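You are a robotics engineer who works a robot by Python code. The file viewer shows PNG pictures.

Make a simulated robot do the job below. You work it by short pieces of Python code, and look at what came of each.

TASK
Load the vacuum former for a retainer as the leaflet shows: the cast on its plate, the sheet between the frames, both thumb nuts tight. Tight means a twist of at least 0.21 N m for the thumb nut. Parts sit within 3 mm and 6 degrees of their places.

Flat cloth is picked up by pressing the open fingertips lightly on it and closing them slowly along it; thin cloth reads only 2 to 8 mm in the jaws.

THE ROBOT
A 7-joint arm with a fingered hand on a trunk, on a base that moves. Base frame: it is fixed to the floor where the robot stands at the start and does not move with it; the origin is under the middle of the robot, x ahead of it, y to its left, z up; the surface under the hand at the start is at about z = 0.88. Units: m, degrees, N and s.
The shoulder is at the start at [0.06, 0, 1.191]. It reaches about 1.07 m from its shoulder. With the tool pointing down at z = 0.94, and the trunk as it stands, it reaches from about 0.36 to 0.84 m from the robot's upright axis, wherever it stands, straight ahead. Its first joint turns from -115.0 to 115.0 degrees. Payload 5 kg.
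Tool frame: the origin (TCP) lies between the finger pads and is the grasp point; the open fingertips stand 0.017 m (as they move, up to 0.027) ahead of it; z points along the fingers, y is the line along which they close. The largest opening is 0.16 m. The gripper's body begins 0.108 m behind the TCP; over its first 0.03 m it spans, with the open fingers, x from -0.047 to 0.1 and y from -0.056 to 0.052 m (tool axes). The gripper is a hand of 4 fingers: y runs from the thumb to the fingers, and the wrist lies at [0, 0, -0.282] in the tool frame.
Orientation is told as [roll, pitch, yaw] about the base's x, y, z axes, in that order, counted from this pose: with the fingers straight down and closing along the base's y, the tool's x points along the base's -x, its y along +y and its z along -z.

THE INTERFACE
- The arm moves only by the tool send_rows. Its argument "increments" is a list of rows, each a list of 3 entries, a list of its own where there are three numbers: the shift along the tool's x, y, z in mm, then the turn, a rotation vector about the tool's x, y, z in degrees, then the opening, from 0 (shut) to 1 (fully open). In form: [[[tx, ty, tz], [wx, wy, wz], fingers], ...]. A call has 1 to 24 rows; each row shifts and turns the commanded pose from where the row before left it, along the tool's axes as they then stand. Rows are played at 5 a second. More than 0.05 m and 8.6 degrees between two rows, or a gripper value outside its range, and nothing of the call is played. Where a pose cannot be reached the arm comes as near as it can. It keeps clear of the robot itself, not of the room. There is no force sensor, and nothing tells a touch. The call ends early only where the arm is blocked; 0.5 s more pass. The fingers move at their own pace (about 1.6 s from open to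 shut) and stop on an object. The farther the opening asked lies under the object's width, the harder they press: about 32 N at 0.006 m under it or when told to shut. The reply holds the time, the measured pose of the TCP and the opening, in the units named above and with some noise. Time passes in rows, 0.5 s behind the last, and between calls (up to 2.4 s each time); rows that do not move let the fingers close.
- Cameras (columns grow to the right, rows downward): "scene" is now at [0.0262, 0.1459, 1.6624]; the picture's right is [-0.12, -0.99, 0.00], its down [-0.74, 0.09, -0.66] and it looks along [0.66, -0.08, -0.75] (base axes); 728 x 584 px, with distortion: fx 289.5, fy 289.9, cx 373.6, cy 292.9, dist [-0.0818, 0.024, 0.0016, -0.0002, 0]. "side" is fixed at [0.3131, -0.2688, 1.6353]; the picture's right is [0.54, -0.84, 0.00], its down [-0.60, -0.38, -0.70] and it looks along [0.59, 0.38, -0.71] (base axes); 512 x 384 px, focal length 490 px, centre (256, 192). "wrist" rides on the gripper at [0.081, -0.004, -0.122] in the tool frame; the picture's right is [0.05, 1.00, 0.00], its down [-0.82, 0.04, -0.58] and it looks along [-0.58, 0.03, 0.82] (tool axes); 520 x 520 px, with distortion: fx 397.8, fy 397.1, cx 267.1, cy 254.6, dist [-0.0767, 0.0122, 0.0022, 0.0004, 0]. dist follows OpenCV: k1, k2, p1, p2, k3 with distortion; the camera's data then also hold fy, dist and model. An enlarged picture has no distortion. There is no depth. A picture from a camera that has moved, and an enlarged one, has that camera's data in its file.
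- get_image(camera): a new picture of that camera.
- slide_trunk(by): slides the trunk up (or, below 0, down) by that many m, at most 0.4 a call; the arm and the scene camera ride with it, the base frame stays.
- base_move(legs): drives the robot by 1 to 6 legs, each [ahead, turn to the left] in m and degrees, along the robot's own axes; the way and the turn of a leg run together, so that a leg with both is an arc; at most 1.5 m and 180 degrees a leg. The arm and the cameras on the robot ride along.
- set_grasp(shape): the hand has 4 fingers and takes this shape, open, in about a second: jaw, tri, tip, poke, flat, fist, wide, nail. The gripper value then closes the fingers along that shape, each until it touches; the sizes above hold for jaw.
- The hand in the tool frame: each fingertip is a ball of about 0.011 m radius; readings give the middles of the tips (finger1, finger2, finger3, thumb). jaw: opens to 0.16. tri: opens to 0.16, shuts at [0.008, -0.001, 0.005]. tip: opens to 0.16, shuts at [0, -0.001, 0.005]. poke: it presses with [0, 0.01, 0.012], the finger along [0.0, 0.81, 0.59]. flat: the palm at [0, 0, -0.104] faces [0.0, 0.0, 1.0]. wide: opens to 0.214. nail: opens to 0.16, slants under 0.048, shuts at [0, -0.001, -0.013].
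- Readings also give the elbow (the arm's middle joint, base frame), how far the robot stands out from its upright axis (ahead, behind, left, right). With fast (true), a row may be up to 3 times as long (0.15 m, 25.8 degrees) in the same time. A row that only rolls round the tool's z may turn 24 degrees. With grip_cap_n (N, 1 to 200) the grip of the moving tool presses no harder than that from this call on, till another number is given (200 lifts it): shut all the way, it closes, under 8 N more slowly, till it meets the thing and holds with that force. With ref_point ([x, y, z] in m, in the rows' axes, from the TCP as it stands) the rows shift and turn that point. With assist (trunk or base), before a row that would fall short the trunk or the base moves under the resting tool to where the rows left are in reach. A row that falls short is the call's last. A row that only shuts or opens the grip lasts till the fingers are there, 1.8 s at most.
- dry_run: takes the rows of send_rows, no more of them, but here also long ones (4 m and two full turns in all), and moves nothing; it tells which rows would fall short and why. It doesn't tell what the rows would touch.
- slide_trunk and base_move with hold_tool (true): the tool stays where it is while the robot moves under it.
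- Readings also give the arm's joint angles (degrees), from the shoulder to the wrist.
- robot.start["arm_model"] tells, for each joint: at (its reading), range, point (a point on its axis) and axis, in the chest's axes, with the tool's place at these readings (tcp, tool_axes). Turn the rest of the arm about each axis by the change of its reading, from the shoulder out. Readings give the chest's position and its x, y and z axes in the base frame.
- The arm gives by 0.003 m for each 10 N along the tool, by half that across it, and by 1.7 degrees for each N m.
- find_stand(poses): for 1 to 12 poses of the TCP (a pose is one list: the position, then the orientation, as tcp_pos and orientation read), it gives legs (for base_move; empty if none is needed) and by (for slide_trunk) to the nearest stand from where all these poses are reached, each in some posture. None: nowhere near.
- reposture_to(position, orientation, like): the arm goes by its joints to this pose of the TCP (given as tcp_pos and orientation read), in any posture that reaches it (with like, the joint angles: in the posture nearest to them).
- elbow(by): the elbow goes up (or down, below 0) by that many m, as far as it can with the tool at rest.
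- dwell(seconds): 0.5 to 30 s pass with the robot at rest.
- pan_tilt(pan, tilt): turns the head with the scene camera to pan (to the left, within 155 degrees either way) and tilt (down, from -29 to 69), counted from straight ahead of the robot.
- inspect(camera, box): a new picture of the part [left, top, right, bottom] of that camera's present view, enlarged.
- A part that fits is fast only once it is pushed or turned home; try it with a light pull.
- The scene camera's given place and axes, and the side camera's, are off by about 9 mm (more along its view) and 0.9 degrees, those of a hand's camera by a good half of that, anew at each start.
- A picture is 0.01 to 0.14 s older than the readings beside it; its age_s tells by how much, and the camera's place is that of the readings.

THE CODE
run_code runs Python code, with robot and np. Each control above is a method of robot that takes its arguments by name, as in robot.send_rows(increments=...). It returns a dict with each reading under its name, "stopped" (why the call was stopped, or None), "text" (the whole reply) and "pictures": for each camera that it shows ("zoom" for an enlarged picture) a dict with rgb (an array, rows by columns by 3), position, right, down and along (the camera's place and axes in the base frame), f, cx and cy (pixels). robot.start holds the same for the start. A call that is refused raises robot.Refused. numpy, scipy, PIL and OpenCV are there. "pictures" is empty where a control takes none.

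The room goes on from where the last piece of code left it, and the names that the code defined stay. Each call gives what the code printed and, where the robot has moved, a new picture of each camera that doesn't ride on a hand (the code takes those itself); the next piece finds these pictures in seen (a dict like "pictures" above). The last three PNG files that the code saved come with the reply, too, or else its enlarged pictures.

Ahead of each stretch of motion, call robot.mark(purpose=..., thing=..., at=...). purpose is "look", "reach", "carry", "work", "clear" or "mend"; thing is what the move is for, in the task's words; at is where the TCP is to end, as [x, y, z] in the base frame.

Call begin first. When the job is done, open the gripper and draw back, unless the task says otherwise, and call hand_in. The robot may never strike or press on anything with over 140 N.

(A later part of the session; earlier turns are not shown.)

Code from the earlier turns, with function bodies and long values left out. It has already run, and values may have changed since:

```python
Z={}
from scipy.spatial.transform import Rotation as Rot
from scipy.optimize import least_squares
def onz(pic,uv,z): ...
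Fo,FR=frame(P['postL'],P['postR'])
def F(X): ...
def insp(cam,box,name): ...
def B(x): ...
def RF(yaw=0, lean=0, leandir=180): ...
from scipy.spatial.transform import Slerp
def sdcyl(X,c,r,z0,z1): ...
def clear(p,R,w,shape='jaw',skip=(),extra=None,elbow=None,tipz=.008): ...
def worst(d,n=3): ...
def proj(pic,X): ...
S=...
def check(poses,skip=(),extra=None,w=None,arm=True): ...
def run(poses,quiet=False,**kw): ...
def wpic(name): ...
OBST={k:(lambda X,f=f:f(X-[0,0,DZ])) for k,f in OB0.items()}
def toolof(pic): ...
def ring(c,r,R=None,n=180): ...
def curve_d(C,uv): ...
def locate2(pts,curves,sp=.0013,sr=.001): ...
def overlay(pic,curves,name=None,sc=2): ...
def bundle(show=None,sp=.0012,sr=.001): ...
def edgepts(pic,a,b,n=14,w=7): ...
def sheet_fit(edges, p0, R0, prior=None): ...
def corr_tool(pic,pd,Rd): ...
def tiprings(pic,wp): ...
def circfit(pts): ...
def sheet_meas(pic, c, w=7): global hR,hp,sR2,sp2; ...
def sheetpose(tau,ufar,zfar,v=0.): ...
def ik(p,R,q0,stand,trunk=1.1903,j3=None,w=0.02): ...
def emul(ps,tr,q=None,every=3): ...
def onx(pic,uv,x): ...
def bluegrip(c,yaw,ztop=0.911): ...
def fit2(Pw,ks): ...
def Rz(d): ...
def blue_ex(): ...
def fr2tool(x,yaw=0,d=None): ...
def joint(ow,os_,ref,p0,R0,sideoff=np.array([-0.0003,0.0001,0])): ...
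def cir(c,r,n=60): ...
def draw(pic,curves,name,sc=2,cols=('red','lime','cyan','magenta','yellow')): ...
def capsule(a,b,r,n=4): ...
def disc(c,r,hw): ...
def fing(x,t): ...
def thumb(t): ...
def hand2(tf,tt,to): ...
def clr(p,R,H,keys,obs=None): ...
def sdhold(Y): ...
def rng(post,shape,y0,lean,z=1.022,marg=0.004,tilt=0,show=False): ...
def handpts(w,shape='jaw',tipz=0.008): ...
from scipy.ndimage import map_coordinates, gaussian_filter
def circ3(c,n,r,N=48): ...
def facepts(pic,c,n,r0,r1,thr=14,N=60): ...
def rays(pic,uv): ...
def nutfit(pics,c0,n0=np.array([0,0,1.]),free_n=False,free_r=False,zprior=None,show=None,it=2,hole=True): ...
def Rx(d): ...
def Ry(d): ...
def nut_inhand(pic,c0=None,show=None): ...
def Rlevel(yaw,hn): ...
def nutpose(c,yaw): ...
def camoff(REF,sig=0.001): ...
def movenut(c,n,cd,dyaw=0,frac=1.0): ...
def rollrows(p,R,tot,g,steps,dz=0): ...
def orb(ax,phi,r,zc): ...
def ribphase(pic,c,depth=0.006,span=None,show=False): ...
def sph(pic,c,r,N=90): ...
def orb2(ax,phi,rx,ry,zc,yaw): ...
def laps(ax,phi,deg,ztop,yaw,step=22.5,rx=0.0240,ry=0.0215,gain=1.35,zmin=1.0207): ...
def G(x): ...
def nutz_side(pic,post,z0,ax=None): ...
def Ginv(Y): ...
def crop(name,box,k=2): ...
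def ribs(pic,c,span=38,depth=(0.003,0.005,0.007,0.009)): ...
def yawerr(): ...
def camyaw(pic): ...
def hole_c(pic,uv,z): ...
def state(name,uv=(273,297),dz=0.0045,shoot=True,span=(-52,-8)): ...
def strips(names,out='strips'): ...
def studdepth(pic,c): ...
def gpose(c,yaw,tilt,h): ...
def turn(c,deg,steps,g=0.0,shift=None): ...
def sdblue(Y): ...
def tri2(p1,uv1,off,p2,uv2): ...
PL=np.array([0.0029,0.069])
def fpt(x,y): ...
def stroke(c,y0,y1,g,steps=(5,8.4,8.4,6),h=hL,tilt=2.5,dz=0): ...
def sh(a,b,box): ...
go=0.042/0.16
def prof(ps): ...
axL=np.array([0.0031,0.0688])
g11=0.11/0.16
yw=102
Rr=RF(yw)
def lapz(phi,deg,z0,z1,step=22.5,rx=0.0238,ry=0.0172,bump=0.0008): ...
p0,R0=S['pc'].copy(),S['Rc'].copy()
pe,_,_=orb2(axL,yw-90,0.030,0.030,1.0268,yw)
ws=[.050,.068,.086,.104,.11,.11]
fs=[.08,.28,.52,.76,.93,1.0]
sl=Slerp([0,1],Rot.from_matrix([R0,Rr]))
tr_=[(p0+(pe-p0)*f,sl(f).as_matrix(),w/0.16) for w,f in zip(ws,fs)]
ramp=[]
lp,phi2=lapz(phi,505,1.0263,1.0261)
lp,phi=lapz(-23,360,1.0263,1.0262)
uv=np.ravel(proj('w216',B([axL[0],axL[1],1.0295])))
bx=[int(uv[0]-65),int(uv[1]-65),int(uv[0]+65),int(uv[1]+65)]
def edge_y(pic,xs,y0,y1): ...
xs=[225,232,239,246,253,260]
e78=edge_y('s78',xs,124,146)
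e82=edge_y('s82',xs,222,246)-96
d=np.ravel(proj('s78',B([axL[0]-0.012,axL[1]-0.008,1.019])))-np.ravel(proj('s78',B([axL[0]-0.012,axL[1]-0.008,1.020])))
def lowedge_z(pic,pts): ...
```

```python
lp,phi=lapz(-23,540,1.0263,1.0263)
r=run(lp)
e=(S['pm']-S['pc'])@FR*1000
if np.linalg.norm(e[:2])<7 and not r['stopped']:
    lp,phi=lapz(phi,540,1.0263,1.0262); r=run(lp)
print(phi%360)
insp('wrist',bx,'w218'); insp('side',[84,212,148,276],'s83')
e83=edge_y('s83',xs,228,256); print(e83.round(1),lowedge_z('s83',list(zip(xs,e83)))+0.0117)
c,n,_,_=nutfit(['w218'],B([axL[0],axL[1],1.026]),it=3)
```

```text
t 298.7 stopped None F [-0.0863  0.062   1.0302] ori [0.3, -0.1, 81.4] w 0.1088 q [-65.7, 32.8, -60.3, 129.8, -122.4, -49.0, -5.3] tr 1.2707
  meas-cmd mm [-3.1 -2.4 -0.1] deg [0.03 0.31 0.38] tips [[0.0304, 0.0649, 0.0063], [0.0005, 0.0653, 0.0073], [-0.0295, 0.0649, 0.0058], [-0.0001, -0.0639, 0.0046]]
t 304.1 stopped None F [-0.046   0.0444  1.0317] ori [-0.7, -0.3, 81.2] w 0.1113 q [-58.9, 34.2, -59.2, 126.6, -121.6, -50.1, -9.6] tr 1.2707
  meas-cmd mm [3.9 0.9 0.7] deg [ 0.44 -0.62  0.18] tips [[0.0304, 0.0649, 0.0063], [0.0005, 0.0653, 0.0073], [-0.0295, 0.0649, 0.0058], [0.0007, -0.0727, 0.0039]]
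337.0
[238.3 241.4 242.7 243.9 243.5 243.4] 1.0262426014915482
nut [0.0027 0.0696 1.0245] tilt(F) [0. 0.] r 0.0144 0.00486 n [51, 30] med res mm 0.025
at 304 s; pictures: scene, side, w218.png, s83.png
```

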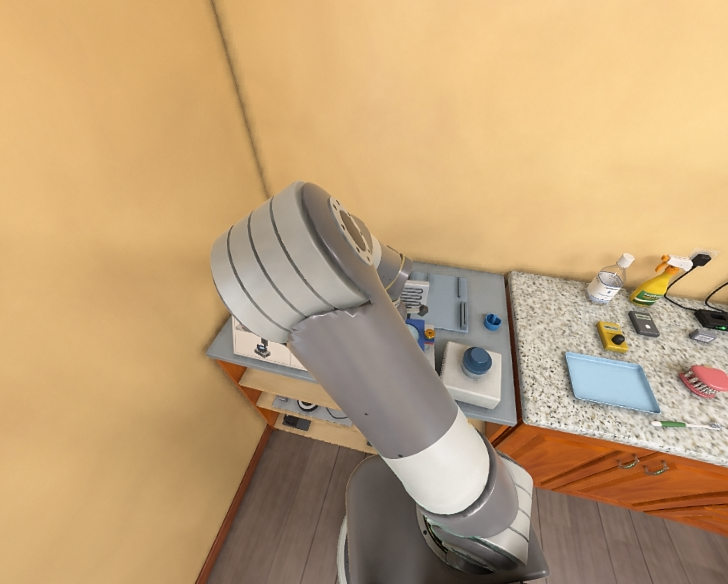

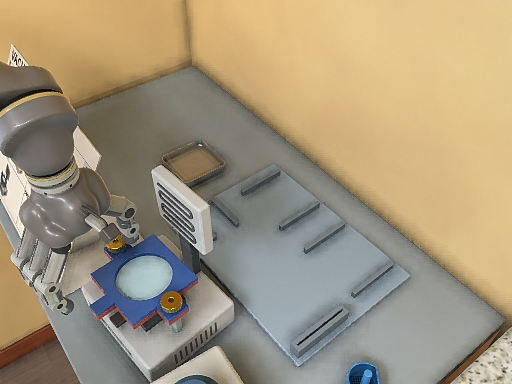

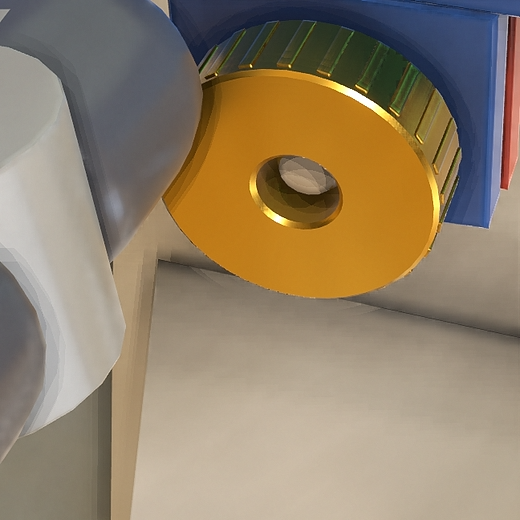

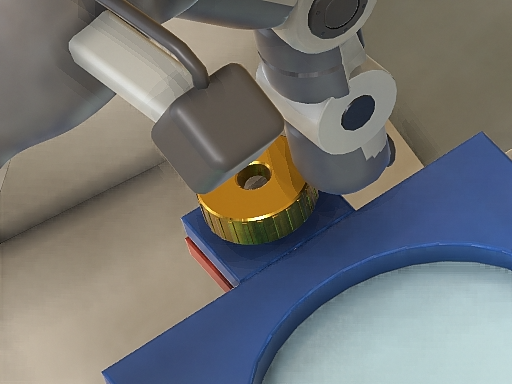

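```python
insp('side',[84,228,212,340],'s84')
a=Z['s80']['rgb'].astype(float).mean(2); b=Z['s84']['rgb'].astype(float).mean(2)
for nm,bxx in dict(vents=(430,310,498,370),lever=(122,300,185,350),tab=(48,245,90,280),redtab=(62,295,110,322),cornerFL=(45,140,80,170),cornerBL=(255,14,295,40),cornerBR=(400,150,440,178),nutR=(300,215,378,292),redR=(318,322,345,340),earR=(375,255,402,280)).items(): print(nm,np.round(sh(a,b,bxx),2))
print('px/mm x,y,z',[np.round(np.ravel(proj('s84',B(np.array([0,0.06,1.01])+0.001*np.eye(3)[k])))-np.ravel(proj('s84',B([0,0.06,1.01]))),2) for k in range(3)])
print(studdepth('w218',c))
```

```text
vents [0. 0. 1.]
lever [0. 0. 1.]
tab [1.6  2.2  0.96]
redtab [-0.2  -0.4   0.94]
cornerFL [2.8  3.6  0.97]
cornerBL [2.8  3.8  0.81]
cornerBR [0.6  0.   0.97]
nutR [0.   0.   0.92]
redR [ 0.   -0.8   0.96]
earR [0.4  0.   0.96]
px/mm x,y,z [array([ 1.98, -1.01]), array([-0.93, -1.38]), array([-0.42, -1.32])]
[3.81 3.68 3.71 3.71 3.94]
at 304 s; pictures: s84.png
```

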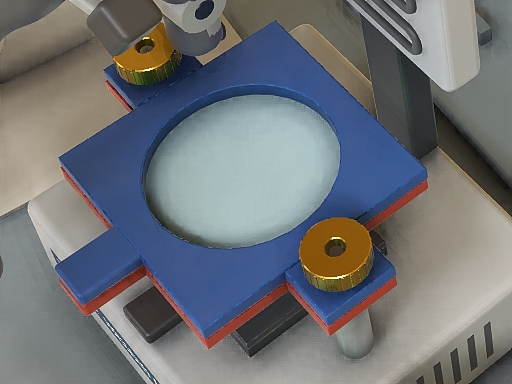

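```python
LIFT=0.0
OBST['nutL']=lambda Y: sdcyl(Y,PL,0.015,1.009,1.0247)
cL=B([0.0029,0.0690,1.0243]); hT=(0,0.0008,0.0032)
keys=['heater','coil','leaf','blue','column']
for y in (90,95,100,105,110,115,120,125,130,135):
    p,R=gpose(cL,y,3,hT)
    d1=clr(p,R,hand2(0.032,0.034,0.032),keys)
    d2=clr(p+R@np.array([0,-0.005,0]),R,hand2(0.0268,0.0196,0.011),keys)
    d3=clr(p,R,hand2(0.032,0.046,0.032),keys)
    print(y,'open',worst(d1,3),'| shut',worst(d2,3),'| overshoot',worst(d3,2))
```

```text
90 open heater:-6 coil:0 blue:4 | shut heater:-5 coil:0 blue:2 | overshoot heater:-10 coil:-0
95 open heater:-5 blue:4 coil:7 | shut heater:-5 blue:2 coil:7 | overshoot heater:-5 blue:4
100 open heater:2 blue:4 coil:14 | shut heater:2 blue:2 coil:13 | overshoot heater:2 blue:4
105 open blue:4 heater:8 leaf:12 | shut blue:2 heater:3 leaf:12 | overshoot blue:4 heater:8
110 open blue:4 heater:8 leaf:9 | shut blue:2 heater:3 leaf:8 | overshoot blue:4 heater:8
115 open blue:4 leaf:6 heater:8 | shut blue:2 leaf:4 heater:4 | overshoot blue:4 leaf:6
120 open leaf:4 blue:4 heater:10 | shut leaf:1 blue:1 heater:7 | overshoot leaf:4 blue:4
125 open leaf:2 blue:4 heater:9 | shut leaf:-1 blue:1 heater:4 | overshoot leaf:2 blue:4
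130 open leaf:2 heater:3 blue:4 | shut leaf:-3 heater:-1 blue:1 | overshoot leaf:2 heater:3
135 open heater:-2 leaf:3 blue:4 | shut heater:-6 leaf:-2 blue:1 | overshoot heater:-2 leaf:3
at 304 s; pictures: none, as the robot has not moved
```

```python
def lim(p,R,H,k):
    Y=(p+H[:,:3]@R.T-B([0,0,0]))@FR; d=OBST[k](Y)-H[:,3]; i=np.argmin(d); return round(d[i]*1000,1),np.round(H[i,:3],3),np.round(Y[i],3)
for y in (95,100,110,120,130,140):
    p,R=gpose(cL,y,3,hT); H=hand2(0.0268,0.0196,0.011); p=p+R@np.array([0,-0.004,0])
    print(y,'heater',*lim(p,R,H,'heater'),'leaf',*lim(p,R,H,'leaf'),'blue',*lim(p,R,H,'blue'))
def gpose2(c,yaw,tilt,beta,h):
    R=RF(yaw)@Rx(-tilt)@Ry(beta); return c-R@np.array(h),R
Ho=hand2(0.032,0.034,0.032); Hs=hand2(0.0268,0.0196,0.011)
for tilt in (0,1.5,3,5):
  for beta in (-6,-3,0,3,6):
    ok=[];bl=[]
    for y in np.arange(85,150,2.5):
        p,R=gpose2(cL,y,tilt,beta,hT)
        d=min(min(clr(p,R,Ho,keys[:3]).values()),min(clr(p+R@np.array([0,-0.004,0]),R,Hs,keys[:3]).values()))
        if d>0.0015: ok.append(y); bl.append(min(clr(p,R,Ho,['blue'])['blue'],clr(p,R,Hs,['blue'])['blue']))
    print(tilt,beta,(ok[0],ok[-1],round(min(bl)*1000,1)) if ok else None)
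```

```text
95 heater -4.8 [ 0.014 -0.071 -0.048] [0.082 0.062 1.072] leaf 19.1 [-0.027 -0.002 -0.128] [0.014 0.097 1.155] blue 1.8 [ 0.    -0.02   0.004] [0.027 0.071 1.022]
100 heater 1.9 [ 0.014 -0.064 -0.059] [0.076 0.068 1.083] leaf 15.8 [-0.019 -0.036 -0.128] [0.047 0.096 1.153] blue 1.8 [ 0.    -0.02   0.004] [0.027 0.073 1.022]
110 heater 4.1 [ 0.019 -0.036 -0.128] [0.054 0.068 1.153] leaf 8.0 [-0.019 -0.036 -0.128] [0.041 0.103 1.153] blue 1.6 [ 0.    -0.02   0.004] [0.026 0.077 1.022]
120 heater 7.1 [ 0.019 -0.036 -0.128] [0.054 0.076 1.153] leaf 1.4 [-0.019 -0.036 -0.128] [0.035 0.109 1.153] blue 1.1 [ 0.    -0.02   0.004] [0.024 0.081 1.022]
130 heater -0.2 [ 0.083 -0.004 -0.127] [0.068 0.015 1.154] leaf -1.7 [-0.019 -0.036 -0.128] [0.027 0.114 1.153] blue 0.6 [ 0.    -0.02   0.004] [0.022 0.085 1.022]
140 heater -9.9 [ 0.083 -0.004 -0.127] [0.077 0.028 1.154] leaf 0.5 [-0.019 -0.036 -0.128] [0.019 0.118 1.153] blue 0.5 [ 0.    -0.02   0.004] [0.019 0.088 1.022]
0 -6 (np.float64(105.0), np.float64(125.0), -1.3)
0 -3 (np.float64(102.5), np.float64(130.0), 0.2)
0 0 (np.float64(100.0), np.float64(132.5), 1.7)
0 3 (np.float64(100.0), np.float64(137.5), 1.7)
0 6 (np.float64(97.5), np.float64(142.5), 1.3)
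1.5 -6 (np.float64(105.0), np.float64(115.0), -1.0)
1.5 -3 (np.float64(102.5), np.float64(127.5), 0.5)
1.5 0 (np.float64(100.0), np.float64(130.0), 1.2)
1.5 3 (np.float64(100.0), np.float64(135.0), 1.2)
1.5 6 (np.float64(97.5), np.float64(140.0), 1.2)
3 -6 (np.float64(105.0), np.float64(105.0), -0.8)
3 -3 (np.float64(102.5), np.float64(125.0), 0.6)
3 0 (np.float64(100.0), np.float64(117.5), 0.7)
3 3 (np.float64(100.0), np.float64(107.5), 0.8)
3 6 (np.float64(97.5), np.float64(100.0), 0.8)
5 -6 None
5 -3 None
5 0 (np.float64(115.0), np.float64(115.0), -0.0)
5 3 (np.float64(100.0), np.float64(107.5), 0.1)
5 6 (np.float64(97.5), np.float64(100.0), 0.1)
at 304 s; pictures: none, as the robot has not moved
```

```python
hT=(0,0.0008,0.0034); TL,BL_=0.5,3.5
def gL(y,dz=0): 
    p,R=gpose2(cL+np.array([0,0,dz]),y,TL,BL_,hT); return p,R
ax3=lambda z: B([axL[0],axL[1],z])
# thumb-centre waypoints (phi, r, z), hand yaw fraction, thumb offset
way=[(-20,0.028,1.0275,0.0,0.0712,.11),(-8,0.035,1.0275,0.12,0.0712,.092),(4,0.037,1.0270,0.30,0.062,.074),(16,0.037,1.0262,0.52,0.052,.056),(28,0.036,1.0252,0.74,0.043,.042),(37,0.0345,1.0243,0.92,0.036,.042)]
pE,RE=gL(132); sl=Slerp([0,1],Rot.from_matrix([Rr,RE])); tr2=[]
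for ph,rr,z,f,t,w in way:
    R=sl(f).as_matrix(); q=B([axL[0]+rr*np.cos(np.radians(ph)),axL[1]+rr*np.sin(np.radians(ph)),z]); tr2.append((q-R@np.array([0,-t,0.004]),R,w/0.16))
tr2.append((pE,RE,go))
prev=(S['pc'],S['Rc'])
for (p,R,g),wy in zip(tr2,way+[(0,0,0,0,0.034,.042)]):
    t=wy[4]; ks=keys+['nutL']
    print(np.round(F(p),4),round(np.degrees(Rot.from_matrix(prev[1].T@R).magnitude()),1),'nom',worst(clr(p,R,hand2(t-0.003,t,t-0.003),ks),3),'| late',worst(clr(p,R,hand2(t+0.006,t+0.009,t+0.006),ks),2),'| early',worst(clr(p,R,hand2(max(t-0.011,.032),max(t-0.008,.034),max(t-0.011,.032)),ks),2)); prev=(p,R)
```

```text
[-0.0402  0.0444  1.0315] 0.0 nom nutL:1 blue:6 coil:26 | late blue:6 nutL:8 | early nutL:-6 blue:6
[-0.0308  0.0448  1.0315] 3.6 nom blue:6 nutL:7 coil:18 | late blue:7 nutL:16 | early nutL:0 blue:6
[-0.0179  0.0492  1.031 ] 5.4 nom blue:6 nutL:9 heater:10 | late blue:6 heater:8 | early nutL:2 blue:7
[-0.0075  0.055   1.0302] 6.6 nom blue:5 nutL:9 heater:17 | late blue:6 heater:17 | early nutL:1 blue:5
[-0.0008  0.0617  1.0293] 6.6 nom blue:4 nutL:8 leaf:14 | late blue:4 leaf:14 | early nutL:0 blue:4
[0.0028 0.0668 1.0285] 5.4 nom blue:3 nutL:7 leaf:9 | late blue:3 leaf:9 | early blue:3 nutL:5
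[0.0034 0.0697 1.0277] 2.4 nom blue:2 nutL:4 leaf:7 | late blue:3 leaf:7 | early blue:3 nutL:5
at 304 s; pictures: none, as the robot has not moved
```

```python
robot.mark(purpose='reach',thing='left thumb nut',at=list(np.round(pE,4)))
r=run(tr2)
c=state('w219',uv=(273,297),dz=0.0034); print(studdepth('w219',c))
c2,n,_,_=nutfit(['w219'],c,it=3); print(studdepth('w219',c2)); a_,Ra_=toolof('w219'); print(np.round(Ra_.T@(c2-a_),4))
wpic('w220'); insp('side',[84,228,212,340],'s85')
```

```text
t 306.0 stopped None F [0.0023 0.0686 1.0274] ori [0.6, 3.3, 111.5] w 0.0616 q [-52.5, 38.7, -52.4, 116.2, -127.0, -52.1, -30.7] tr 1.2707
  meas-cmd mm [-1.1 -1.1 -0.3] deg [0.08 0.21 0.45] tips [[0.0306, 0.0304, 0.0055], [0.0002, 0.0308, 0.0055], [-0.0298, 0.0308, 0.0065], [0.0002, -0.0532, 0.0035]]
w219 nut in tool [0.     0.0003 0.0034] r 0.00487 hand yaw -227.64 yaw err 0.4471957730902248
[3.7  3.69 3.77 3.82 3.78]
nut [0.0031 0.0697 1.0241] tilt(F) [0. 0.] r 0.0144 0.00486 n [60, 30] med res mm 0.016
[3.72 3.72 3.79 3.85 3.8 ]
[0.0005 0.0003 0.0027]
at 306 s; pictures: scene, side, w219.png, w220.png, s85.png
```

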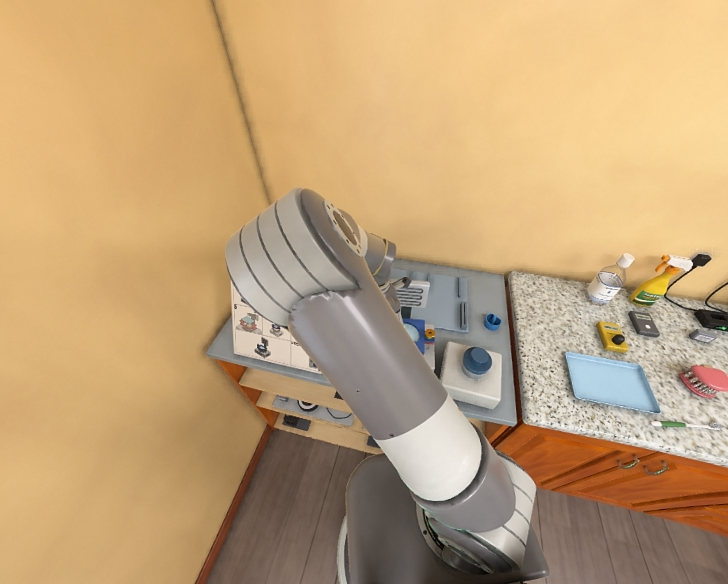

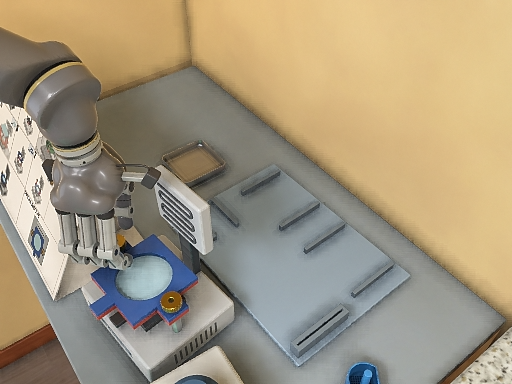

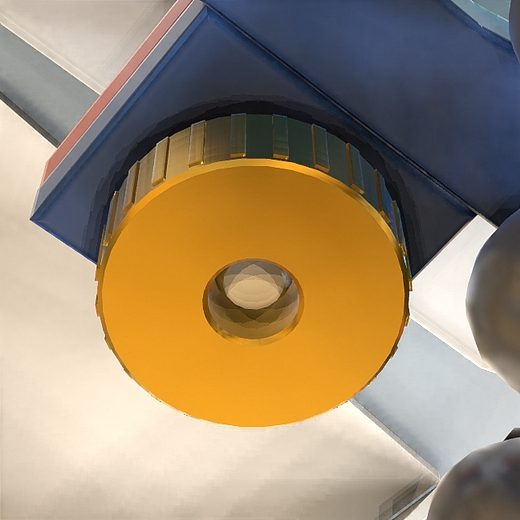

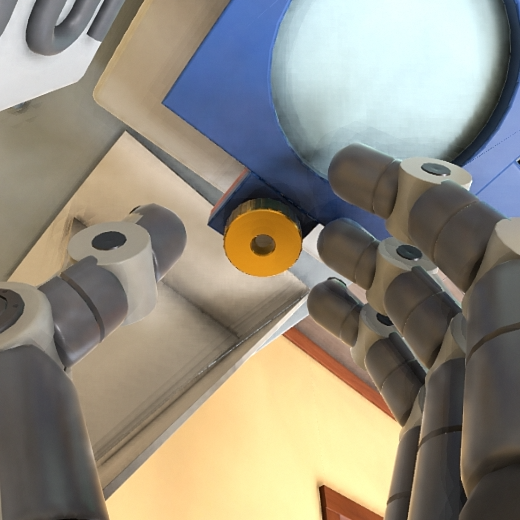

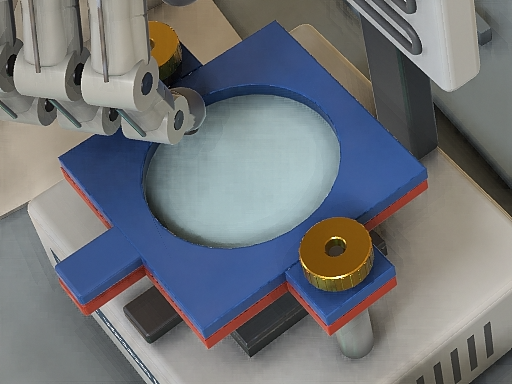

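```python
robot.mark(purpose='work',thing='left thumb nut',at=list(np.round(gL(102)[0],4)))
p,R=S['pc'].copy(),S['Rc'].copy()
ps=[(p,R,0.0)]*5+turn(cL,-30,[4,7.5,7.5,7,4],0.0)
r=run(ps,grip_cap_n=200)
c=state('w221',uv=(283,297),dz=0.0034); print(studdepth('w221',c))
insp('side',[84,228,212,340],'s86')
strips(['w219','w221'])
```

```text
t 309.6 stopped None F [0.0067 0.0699 1.0252] ori [0.6, 3.5, 81.6] w 0.0129 q [-54.7, 43.2, -57.0, 114.2, -120.8, -58.0, -2.4] tr 1.271
  meas-cmd mm [ 3.1  0.5 -2.5] deg [-0.02  0.1   0.55] tips [[0.0304, -0.0037, -0.0003], [0.0006, 0.026, 0.0075], [-0.0298, -0.0093, -0.0012], [-0.0005, -0.021, 0.0025]]
w221 nut in tool [-0.0006  0.0041  0.0034] r 0.0049 hand yaw -257.42 yaw err 0.5470236217951833
[3.73 3.85 3.67 3.64 3.71]
at 310 s; pictures: scene, side, w221.png, s86.png, strips.png
```

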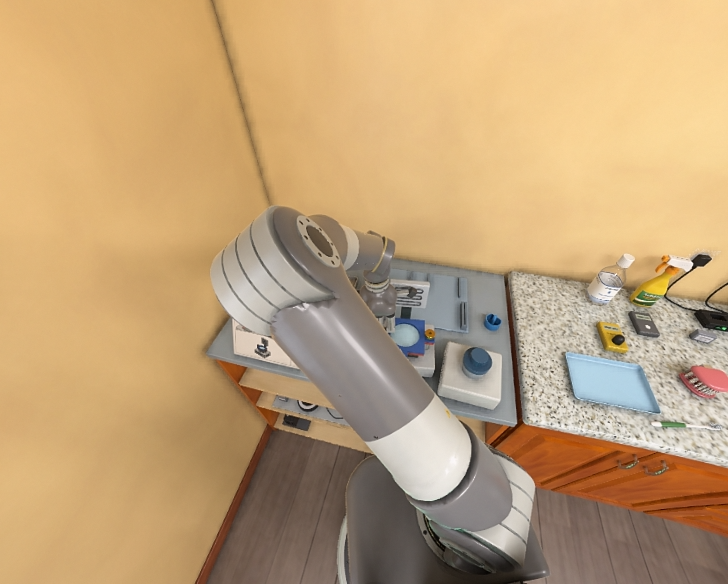

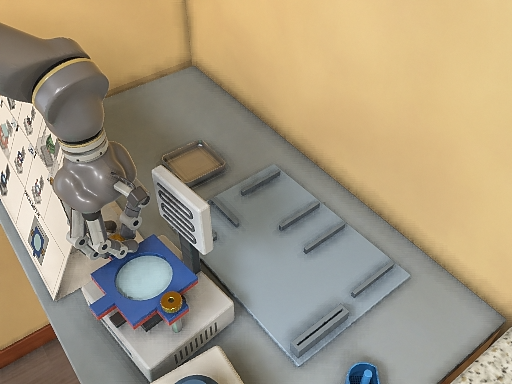

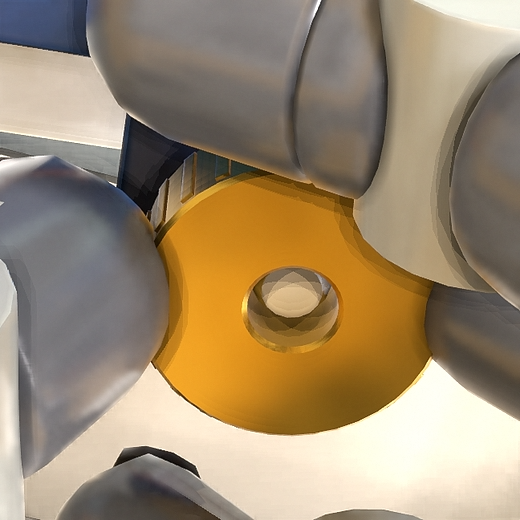

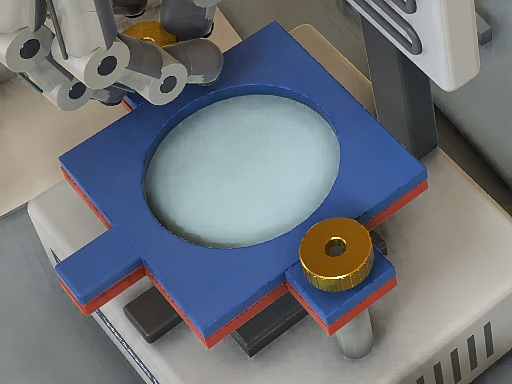

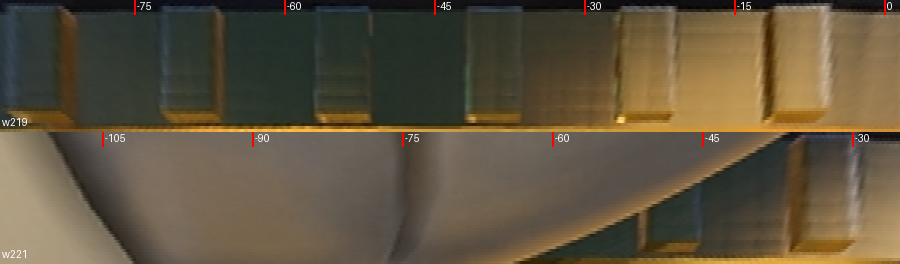

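```python
def backL(y1=132,g=0.040/0.16):
    p,R=S['pc'].copy(),S['Rc'].copy()
    return [(p,R,g)]+[gL(y)+(g,) for y in (102+(y1-102)*np.cumsum([6,8.2,8.2,7.6])/30)]
def tightL(n=5):
    p,R=gL(132); return [(p,R,0.0)]*n+[gL(y)+(0.0,) for y in (132-np.cumsum([4,7.5,7.5,7,4]))]
r=run(backL())
c=state('w222',uv=(254,297),dz=0.0028); print(studdepth('w222',c))
r=run(tightL(),grip_cap_n=200)
c=state('w223',uv=(290,305),dz=0.0022); print(studdepth('w223',c))
strips(['w219','w222','w223'])
```

```text
t 311.9 stopped None F [0.004  0.0682 1.026 ] ori [0.6, 3.4, 111.5] w 0.041 q [-53.1, 39.3, -53.2, 116.3, -126.2, -52.3, -31.1] tr 1.2707
  meas-cmd mm [ 0.6 -1.5 -1.7] deg [0.01 0.14 0.45] tips [[0.03, 0.0318, 0.0057], [0.0003, 0.0308, 0.0066], [-0.0307, 0.0297, 0.0058], [0.0005, -0.0335, 0.0041]]
w222 nut in tool [ 0.     -0.0004  0.0028] r 0.00484 hand yaw -227.53 yaw err 0.4471098233289534
[3.7  3.71 3.8  3.67 3.83]
t 314.9 stopped None F [0.0076 0.0699 1.0264] ori [0.4, 3.4, 81.4] w 0.0137 q [-54.9, 43.0, -57.1, 114.4, -120.9, -57.8, -2.3] tr 1.2709
  meas-cmd mm [ 3.9  0.6 -1.3] deg [ 0.12 -0.08  0.36] tips [[0.0299, -0.0059, 0.0003], [-0.0001, 0.0259, 0.0072], [-0.03, -0.0058, 0.0002], [0.0, -0.0207, 0.0016]]
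w223 nut in tool [0.0006 0.004  0.0023] r 0.00481 hand yaw -257.69 yaw err 0.35914513508224133
[3.73 3.52 3.53 3.7  3.61]
at 315 s; pictures: scene, side, w222.png, w223.png, strips.png
```

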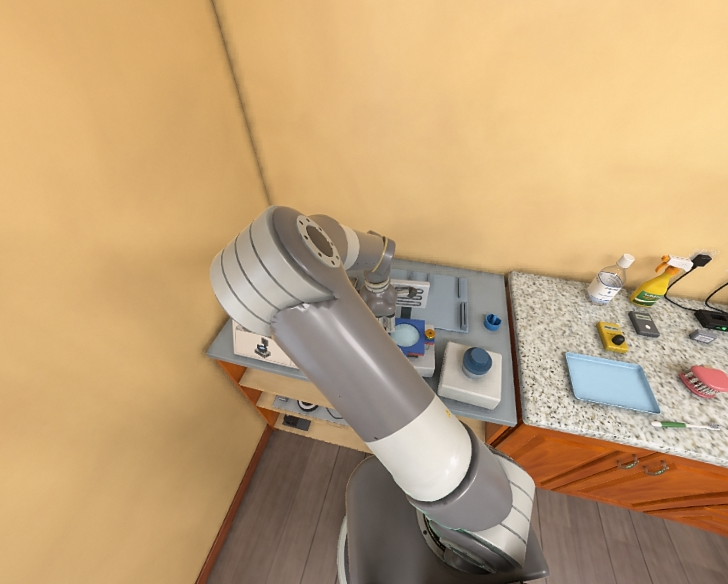

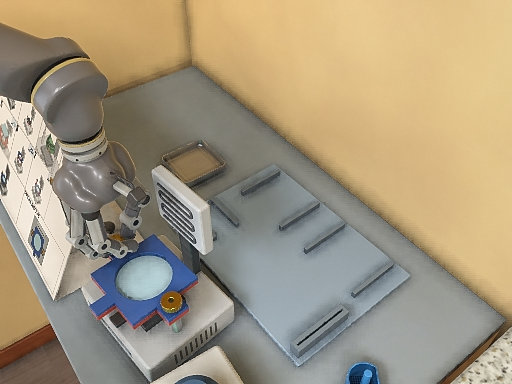

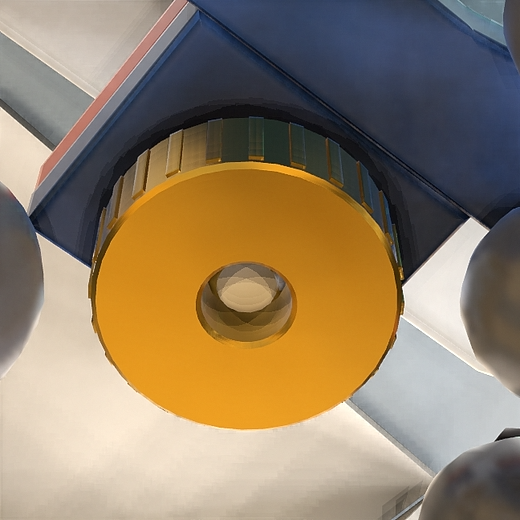

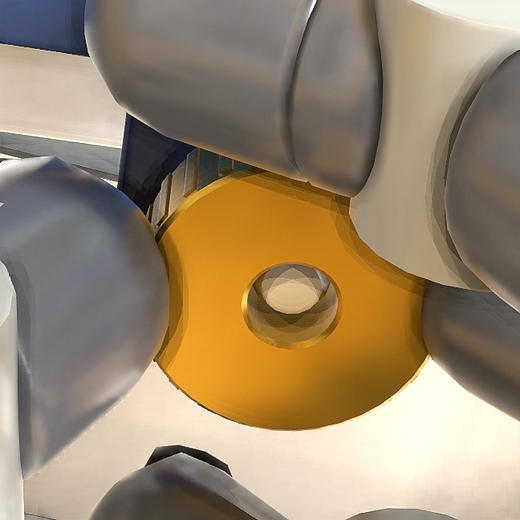

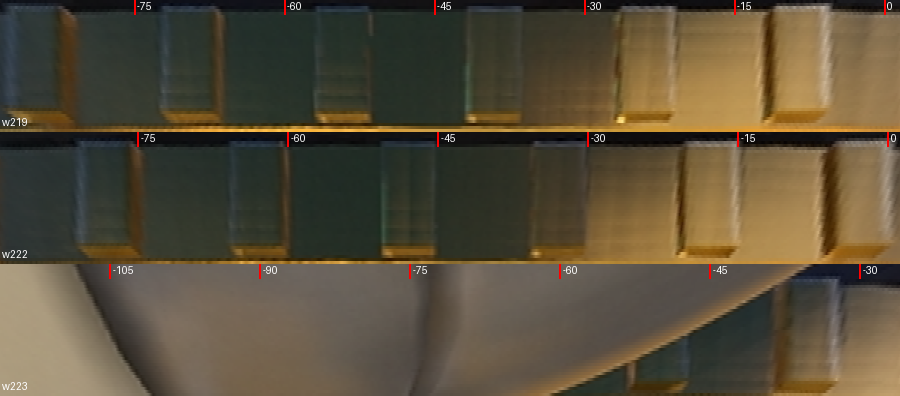

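```python
def depthfit(pic,c0,d0=0.0037,rs=0.00295,verbose=True):
    import io,contextlib
    with contextlib.redirect_stdout(io.StringIO()):
        c,n,_,_=nutfit([pic],c0,it=3)
    im=gaussian_filter(Z[pic]['rgb'].astype(float),(0.7,0.7,0)); lum=im[...,2]
    cam=np.array(Z[pic]['position']); d=(c-cam); d[2]=0; d/=np.linalg.norm(d)
    angs=np.r_[np.arange(-110,111,5)]; cen=c-np.array([0,0,d0]); P=[]
    for an in angs:
        rr=np.arange(rs-0.0005,rs+0.0005,0.00001); u=Rz(an)@d; X_=cen[None]+rr[:,None]*u[None]; uv=proj(pic,X_)
        b=map_coordinates(lum,[uv[:,1],uv[:,0]],order=3); g_=-np.gradient(b); i=np.argmax(g_); P.append(uv[i])
    P=np.array(P); P1,dd=rays(pic,P)
    e=np.cross([0,0,1],d)
    def res(x):
        cc=c-np.array([0,0,x[0]])+e*x[2]; X_=P1+dd*((cc[2]-P1[...,2])/dd[:,2])[:,None]; return (np.linalg.norm(X_-cc,axis=1)-x[1])*1e5
    s=least_squares(res,[d0,rs,0],x_scale=1e-4,loss='cauchy',f_scale=2)
    s2=least_squares(lambda x: res([x[0],0.00297,x[1]]),[d0,0],x_scale=1e-4,loss='cauchy',f_scale=2)
    if verbose: print(pic,'depth %.3f r %.3f lat %.3f | fixed r: depth %.3f'%(s.x[0]*1e3,s.x[1]*1e3,s.x[2]*1e3,s2.x[0]*1e3),'res',np.round(np.median(abs(s.fun))/100,3),'nut',np.round(F(c),4))
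    return s2.x[0]
for nm,uv in (('w219',(254,297)),('w221',(290,305)),('w222',(248,300)),('w223',(290,305))):
    a_,Ra_=toolof(nm); depthfit(nm,np.ravel(onz(nm,uv,a_[2]-0.0025)))
```

```text
w219 depth 3.851 r 2.963 lat 0.009 | fixed r: depth 3.866 res 0.018 nut [0.0031 0.0697 1.0241]
w221 depth 3.736 r 2.965 lat 0.010 | fixed r: depth 3.747 res 0.018 nut [0.0022 0.0692 1.0257]
w222 depth 3.819 r 2.955 lat 0.007 | fixed r: depth 3.850 res 0.016 nut [0.0047 0.0696 1.0263]
w223 depth 3.678 r 2.968 lat 0.013 | fixed r: depth 3.681 res 0.019 nut [0.0026 0.0681 1.0252]
at 315 s; pictures: none, as the robot has not moved
```

```python
def reads(n=12):
    o=[];q=[];tp=[];ts=[]
    for i in range(n):
        r=robot.get_image(camera='wrist'); p=r['pictures']['wrist']
        o.append(np.degrees(np.arctan2(*(np.array(p['right'])@FR)[[1,0]])))
        if 'joint angles' in r: q.append(r['joint angles'])
        ts.append(r.get('time'))
    return np.array(o),np.array(q),ts,r
o,q,ts,r=reads()
print(o.round(2),ts,list(r.keys())); print(q.mean(0) if len(q) else None, q.std(0) if len(q) else None)
wpic('w224')
```

```text
[-164.73 -164.73 -164.73 -164.73 -164.73 -164.73 -164.73 -164.73 -164.73 -164.73 -164.73 -164.73] [None, None, None, None, None, None, None, None, None, None, None, None] ['stopped', 'text', 'taken', 'pictures']
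None None
at 315 s; pictures: w224.png
```

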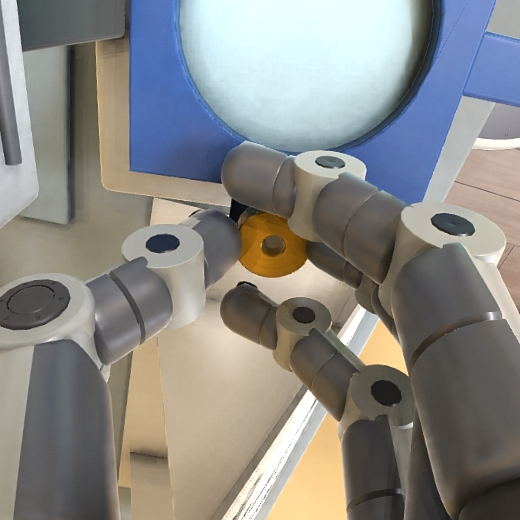

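```python
def linefit(pic,A,B_,z=1.0088,ch=None,n=60,w=0.0022):
    """direction (deg, F) of a straight edge of the blue frame between former-frame points A,B"""
    im=gaussian_filter(Z[pic]['rgb'].astype(float),(0.6,0.6,0)); m=im[...,2]-im[...,0]
    A=np.array(A);B_=np.array(B_); u=(B_-A)/np.linalg.norm(B_-A); nrm=np.array([u[1],-u[0]]); P=[]
    for s in np.linspace(0,1,n):
        t=np.arange(-w,w,0.00002); q=(A+(B_-A)*s)[None]+t[:,None]*nrm[None]; X_=np.array([B([x,y,z]) for x,y in q]); uv=proj(pic,X_)
        b=map_coordinates(m,[uv[:,1],uv[:,0]],order=3); g_=np.abs(np.gradient(b)); i=np.argmax(g_)
        k=slice(max(i-25,0),i+26); ww=np.clip(g_[k]-0.5*g_[i],0,None); P.append((s*np.linalg.norm(B_-A),(t[k]*ww).sum()/ww.sum()))
    P=np.array(P); s=least_squares(lambda x:(P[:,1]-x[0]-x[1]*P[:,0])*1e4,[0,0],loss='cauchy',f_scale=0.5)
    return np.degrees(np.arctan2(u[1],u[0]))-np.degrees(s.x[1]),np.median(abs(s.fun))/10
def trueyaw(pic):
    # hand yaw error from the frame's back edge: reading's yaw minus what the picture shows
    ang,e=linefit(pic,fpt(0.059,0.055)[:2],fpt(0.059,-0.03)[:2]); return camyaw(pic)%360-(ang+90-7.13),e
print('loaded',trueyaw('w224'),'q7',S['q'][6],yawerr())
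r=run(backL()[:1]); wpic('w225'); print('open',trueyaw('w225'),'q7',S['q'][6],yawerr())
```

```text
code243:8: RuntimeWarning: invalid value encountered in scalar divide
  k=slice(max(i-25,0),i+26); ww=np.clip(g_[k]-0.5*g_[i],0,None); P.append((s*np.linalg.norm(B_-A),(t[k]*ww).sum()/ww.sum()))
Traceback (most recent call last):
  File "code243", line 14, in <module>
    print('loaded',trueyaw('w224'),'q7',S['q'][6],yawerr())
                   ~~~~~~~^^^^^^^^
  File "code243", line 13, in trueyaw
    ang,e=linefit(pic,fpt(0.059,0.055)[:2],fpt(0.059,-0.03)[:2]); return camyaw(pic)%360-(ang+90-7.13),e
          ~~~~~~~^^^^^^^^^^^^^^^^^^^^^^^^^^^^^^^^^^^^^^^^^^^^^^^
  File "code243", line 9, in linefit
    P=np.array(P); s=least_squares(lambda x:(P[:,1]-x[0]-x[1]*P[:,0])*1e4,[0,0],loss='cauchy',f_scale=0.5)
                     ~~~~~~~~~~~~~^^^^^^^^^^^^^^^^^^^^^^^^^^^^^^^^^^^^^^^^^^^^^^^^^^^^^^^^^^^^^^^^^^^^^^^^
ValueError: Residuals are not finite in the initial point.
at 315 s; pictures: none, as the robot has not moved
```

```python
def linefit(pic,A,B_,z=1.0088,n=80,w=0.0025):
    im=gaussian_filter(Z[pic]['rgb'].astype(float),(0.6,0.6,0)); m=im[...,2]-im[...,0]
    A=np.array(A);B_=np.array(B_); u=(B_-A)/np.linalg.norm(B_-A); nrm=np.array([u[1],-u[0]]); P=[]
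    for s in np.linspace(0,1,n):
        t=np.arange(-w,w,0.00002); q=(A+(B_-A)*s)[None]+t[:,None]*nrm[None]; X_=Fo+np.c_[q,np.full(len(q),z)]@FR.T; uv=proj(pic,X_)
        if uv.min()<3 or uv.max()>516: continue
        b=map_coordinates(m,[uv[:,1],uv[:,0]],order=3); g_=np.abs(np.gradient(b)); i=np.argmax(g_)
        if np.ptp(b)<50: continue
        k=slice(max(i-25,0),i+26); ww=np.clip(g_[k]-0.5*g_[i],0,None); P.append((s*np.linalg.norm(B_-A),(t[k]*ww).sum()/ww.sum()))
    P=np.array(P); s=least_squares(lambda x:(P[:,1]-x[0]-x[1]*P[:,0])*1e4,[np.median(P[:,1]),0],loss='cauchy',f_scale=0.5)
    return np.degrees(np.arctan2(u[1],u[0]))-np.degrees(s.x[1]),np.median(abs(s.fun))/10,len(P)
def trueyaw(pic):
    a1,e1,n1=linefit(pic,fpt(0.059,0.055)[:2],fpt(0.059,-0.03)[:2]); a2,e2,n2=linefit(pic,fpt(0.056,0.059)[:2],fpt(-0.056,0.059)[:2]); y=camyaw(pic)%360
    return np.round([y-(a1+90-7.13),y-(a2%360-180-7.13),e1,e2,n1,n2],3)
print('loaded',trueyaw('w224'),'q7',S['q'][6],yawerr())
r=run(backL()[:1]); wpic('w225'); print('open',trueyaw('w225'),'q7',S['q'][6],yawerr())
```

```text
loaded [102.989 102.594   0.022   0.031  52.     23.   ] q7 -2.3 0.35914513508224133
t 316.4 stopped None F [0.0028 0.0674 1.0264] ori [0.4, 3.4, 81.4] w 0.0397 q [-55.1, 42.8, -57.1, 114.8, -121.0, -57.5, -2.4] tr 1.2709
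  meas-cmd mm [-0.9 -1.9 -1.3] deg [ 0.12 -0.08  0.36] tips [[0.0296, 0.0299, 0.0053], [0.0001, 0.03, 0.006], [-0.0301, 0.0296, 0.006], [0.0003, -0.0344, 0.0043]]
open [102.814 102.806   0.027   0.024  51.     30.   ] q7 -2.4 0.35914513508224133
at 316 s; pictures: scene, side, w225.png
```

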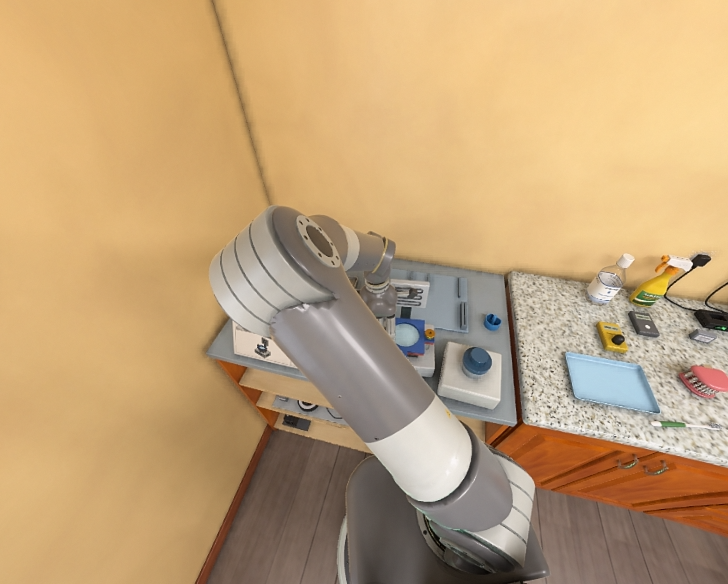

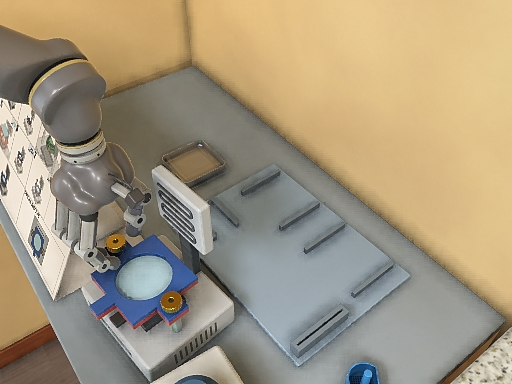

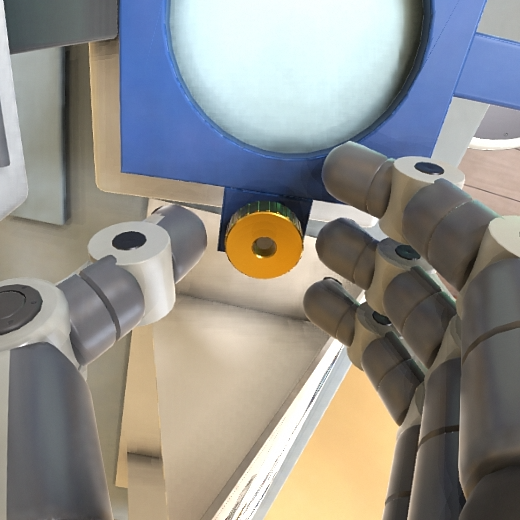

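```python
c=state('w226',uv=(254,300),dz=0.0025); depthfit('w226',c)
r=run(backL()[1:])
c=state('w227',uv=(250,300),dz=0.0025); depthfit('w227',c)
r=run(tightL(6),grip_cap_n=200)
c=state('w228',uv=(290,305),dz=0.0022); depthfit('w228',c); wpic('w229'); print(trueyaw('w229'))
strips(['w222','w226','w227','w228'])
```

```text
w226 nut in tool [-0.0004  0.0006  0.0025] r 0.00484 hand yaw -257.66 yaw err 0.35914513508224133
w226 depth 3.764 r 2.943 lat 0.005 | fixed r: depth 3.821 res 0.013 nut [0.0024 0.0699 1.0248]
t 317.8 stopped None F [0.0036 0.0688 1.0267] ori [0.5, 3.4, 111.6] w 0.0397 q [-53.1, 39.2, -53.1, 116.2, -126.3, -52.2, -31.1] tr 1.2709
  meas-cmd mm [ 0.2 -0.9 -1. ] deg [0.07 0.07 0.55] tips [[0.0296, 0.0299, 0.0053], [0.0001, 0.03, 0.006], [-0.0301, 0.0296, 0.006], [0.0001, -0.0337, 0.0039]]
w227 nut in tool [0.0004 0.0007 0.0025] r 0.00484 hand yaw -227.49 yaw err 0.5531275429385335
w227 depth 3.782 r 2.954 lat 0.011 | fixed r: depth 3.815 res 0.014 nut [0.0027 0.0697 1.0251]
t 320.9 stopped None F [0.0087 0.0696 1.0331] ori [-0.5, 3.3, 81.4] w 0.0069 q [-55.1, 42.3, -57.5, 114.5, -121.1, -57.3, -2.7] tr 1.2711
  meas-cmd mm [5.  0.2 5.4] deg [ 0.41 -0.93  0.41] tips [[0.0296, -0.0076, -0.0004], [-0.0013, 0.0248, 0.0085], [-0.0304, -0.0088, -0.0001], [0.0001, -0.0087, -0.0011]]
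w228 nut in tool [0.0024 0.0049 0.0023] r 0.0047 hand yaw -257.57 yaw err 0.41242280447201424
w228 depth 3.828 r 3.044 lat 0.004 | fixed r: depth 3.685 res 0.032 nut [0.0028 0.0681 1.0248]
[103.178 102.682   0.016   0.019  53.     20.   ]
at 321 s; pictures: scene, side, w228.png, w229.png, strips.png
```

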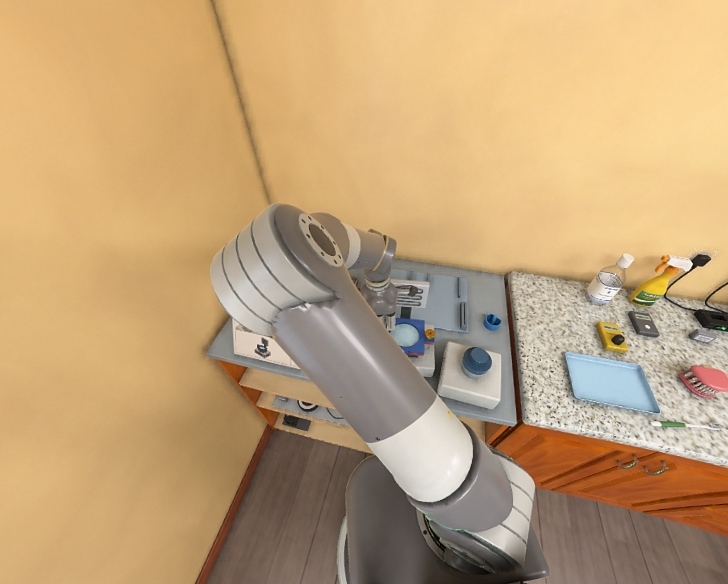

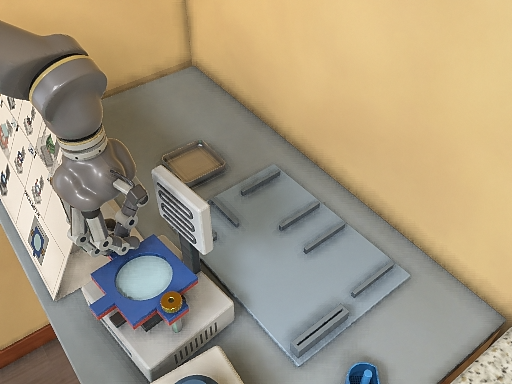

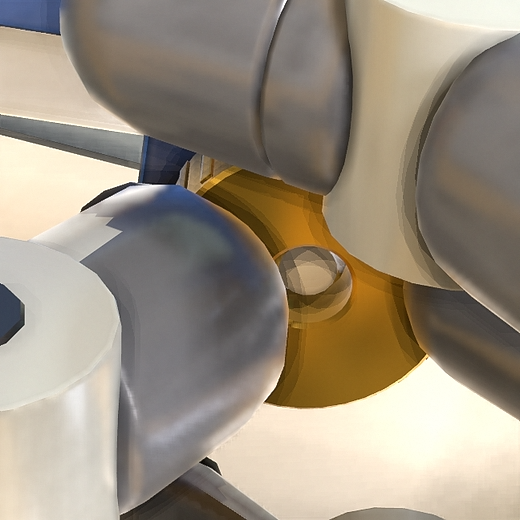

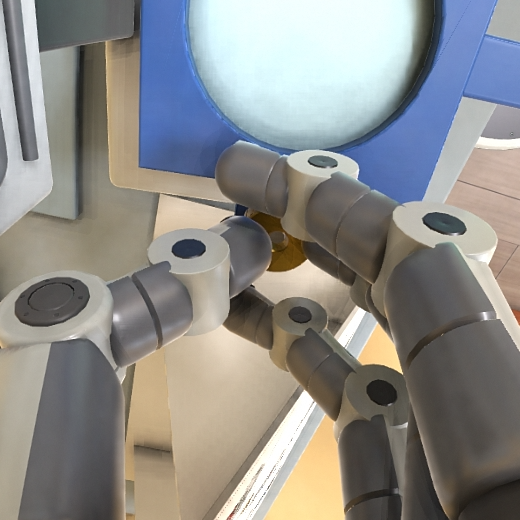

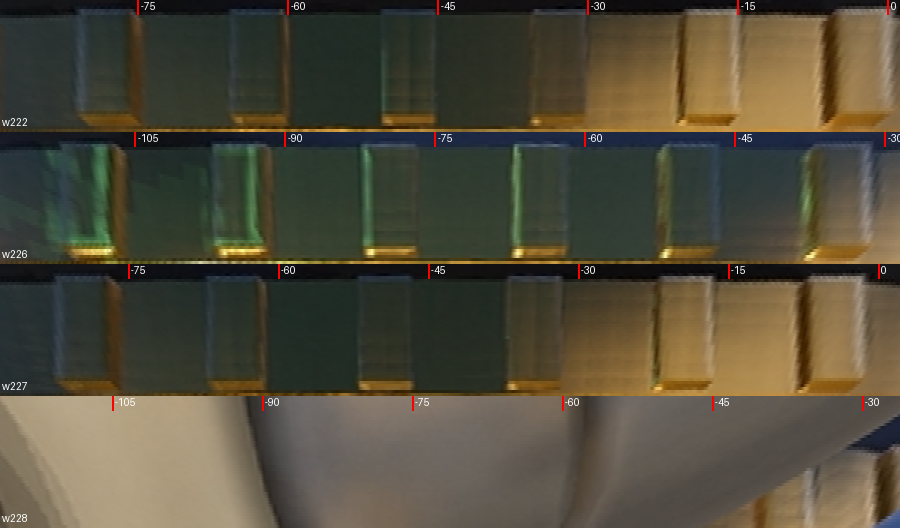

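```python
r=run(backL()[:1])
c=state('w230',uv=(254,300),dz=0.0025); depthfit('w230',c); wpic('w231'); print(trueyaw('w231'))
insp('side',[84,228,212,340],'s87')
a=Z['s84']['rgb'].astype(float).mean(2); b=Z['s87']['rgb'].astype(float).mean(2)
for nm,bxx in dict(vents=(430,310,498,370),tab=(48,245,90,280),cornerFL=(45,145,80,175),cornerBL=(255,14,295,40),cornerBR=(400,150,440,178)).items(): print(nm,np.round(sh(a,b,bxx),2))
strips(['w226','w230'])
```

```text
t 322.4 stopped None F [0.0028 0.0664 1.0267] ori [0.7, 3.2, 81.4] w 0.0401 q [-54.7, 42.8, -56.9, 114.5, -121.0, -58.0, -2.4] tr 1.2709
  meas-cmd mm [-0.8 -3.  -1. ] deg [0.25 0.26 0.34] tips [[0.0303, 0.0302, 0.0068], [-0.0003, 0.0316, 0.006], [-0.0304, 0.0298, 0.0062], [0.0, -0.0344, 0.004]]
w230 nut in tool [-0.0002  0.0009  0.0025] r 0.00485 hand yaw -257.58 yaw err 0.3414380700199087
w230 depth 3.739 r 2.948 lat -0.003 | fixed r: depth 3.784 res 0.013 nut [0.0033 0.0683 1.0251]
[102.956 102.907   0.024   0.02   52.     27.   ]
vents [0. 0. 1.]
tab [-0.2  -0.2   0.99]
cornerFL [ 0.   -0.2   0.98]
cornerBL [0.   0.   0.95]
cornerBR [0.   0.   0.99]
at 322 s; pictures: scene, side, w231.png, s87.png, strips.png
```

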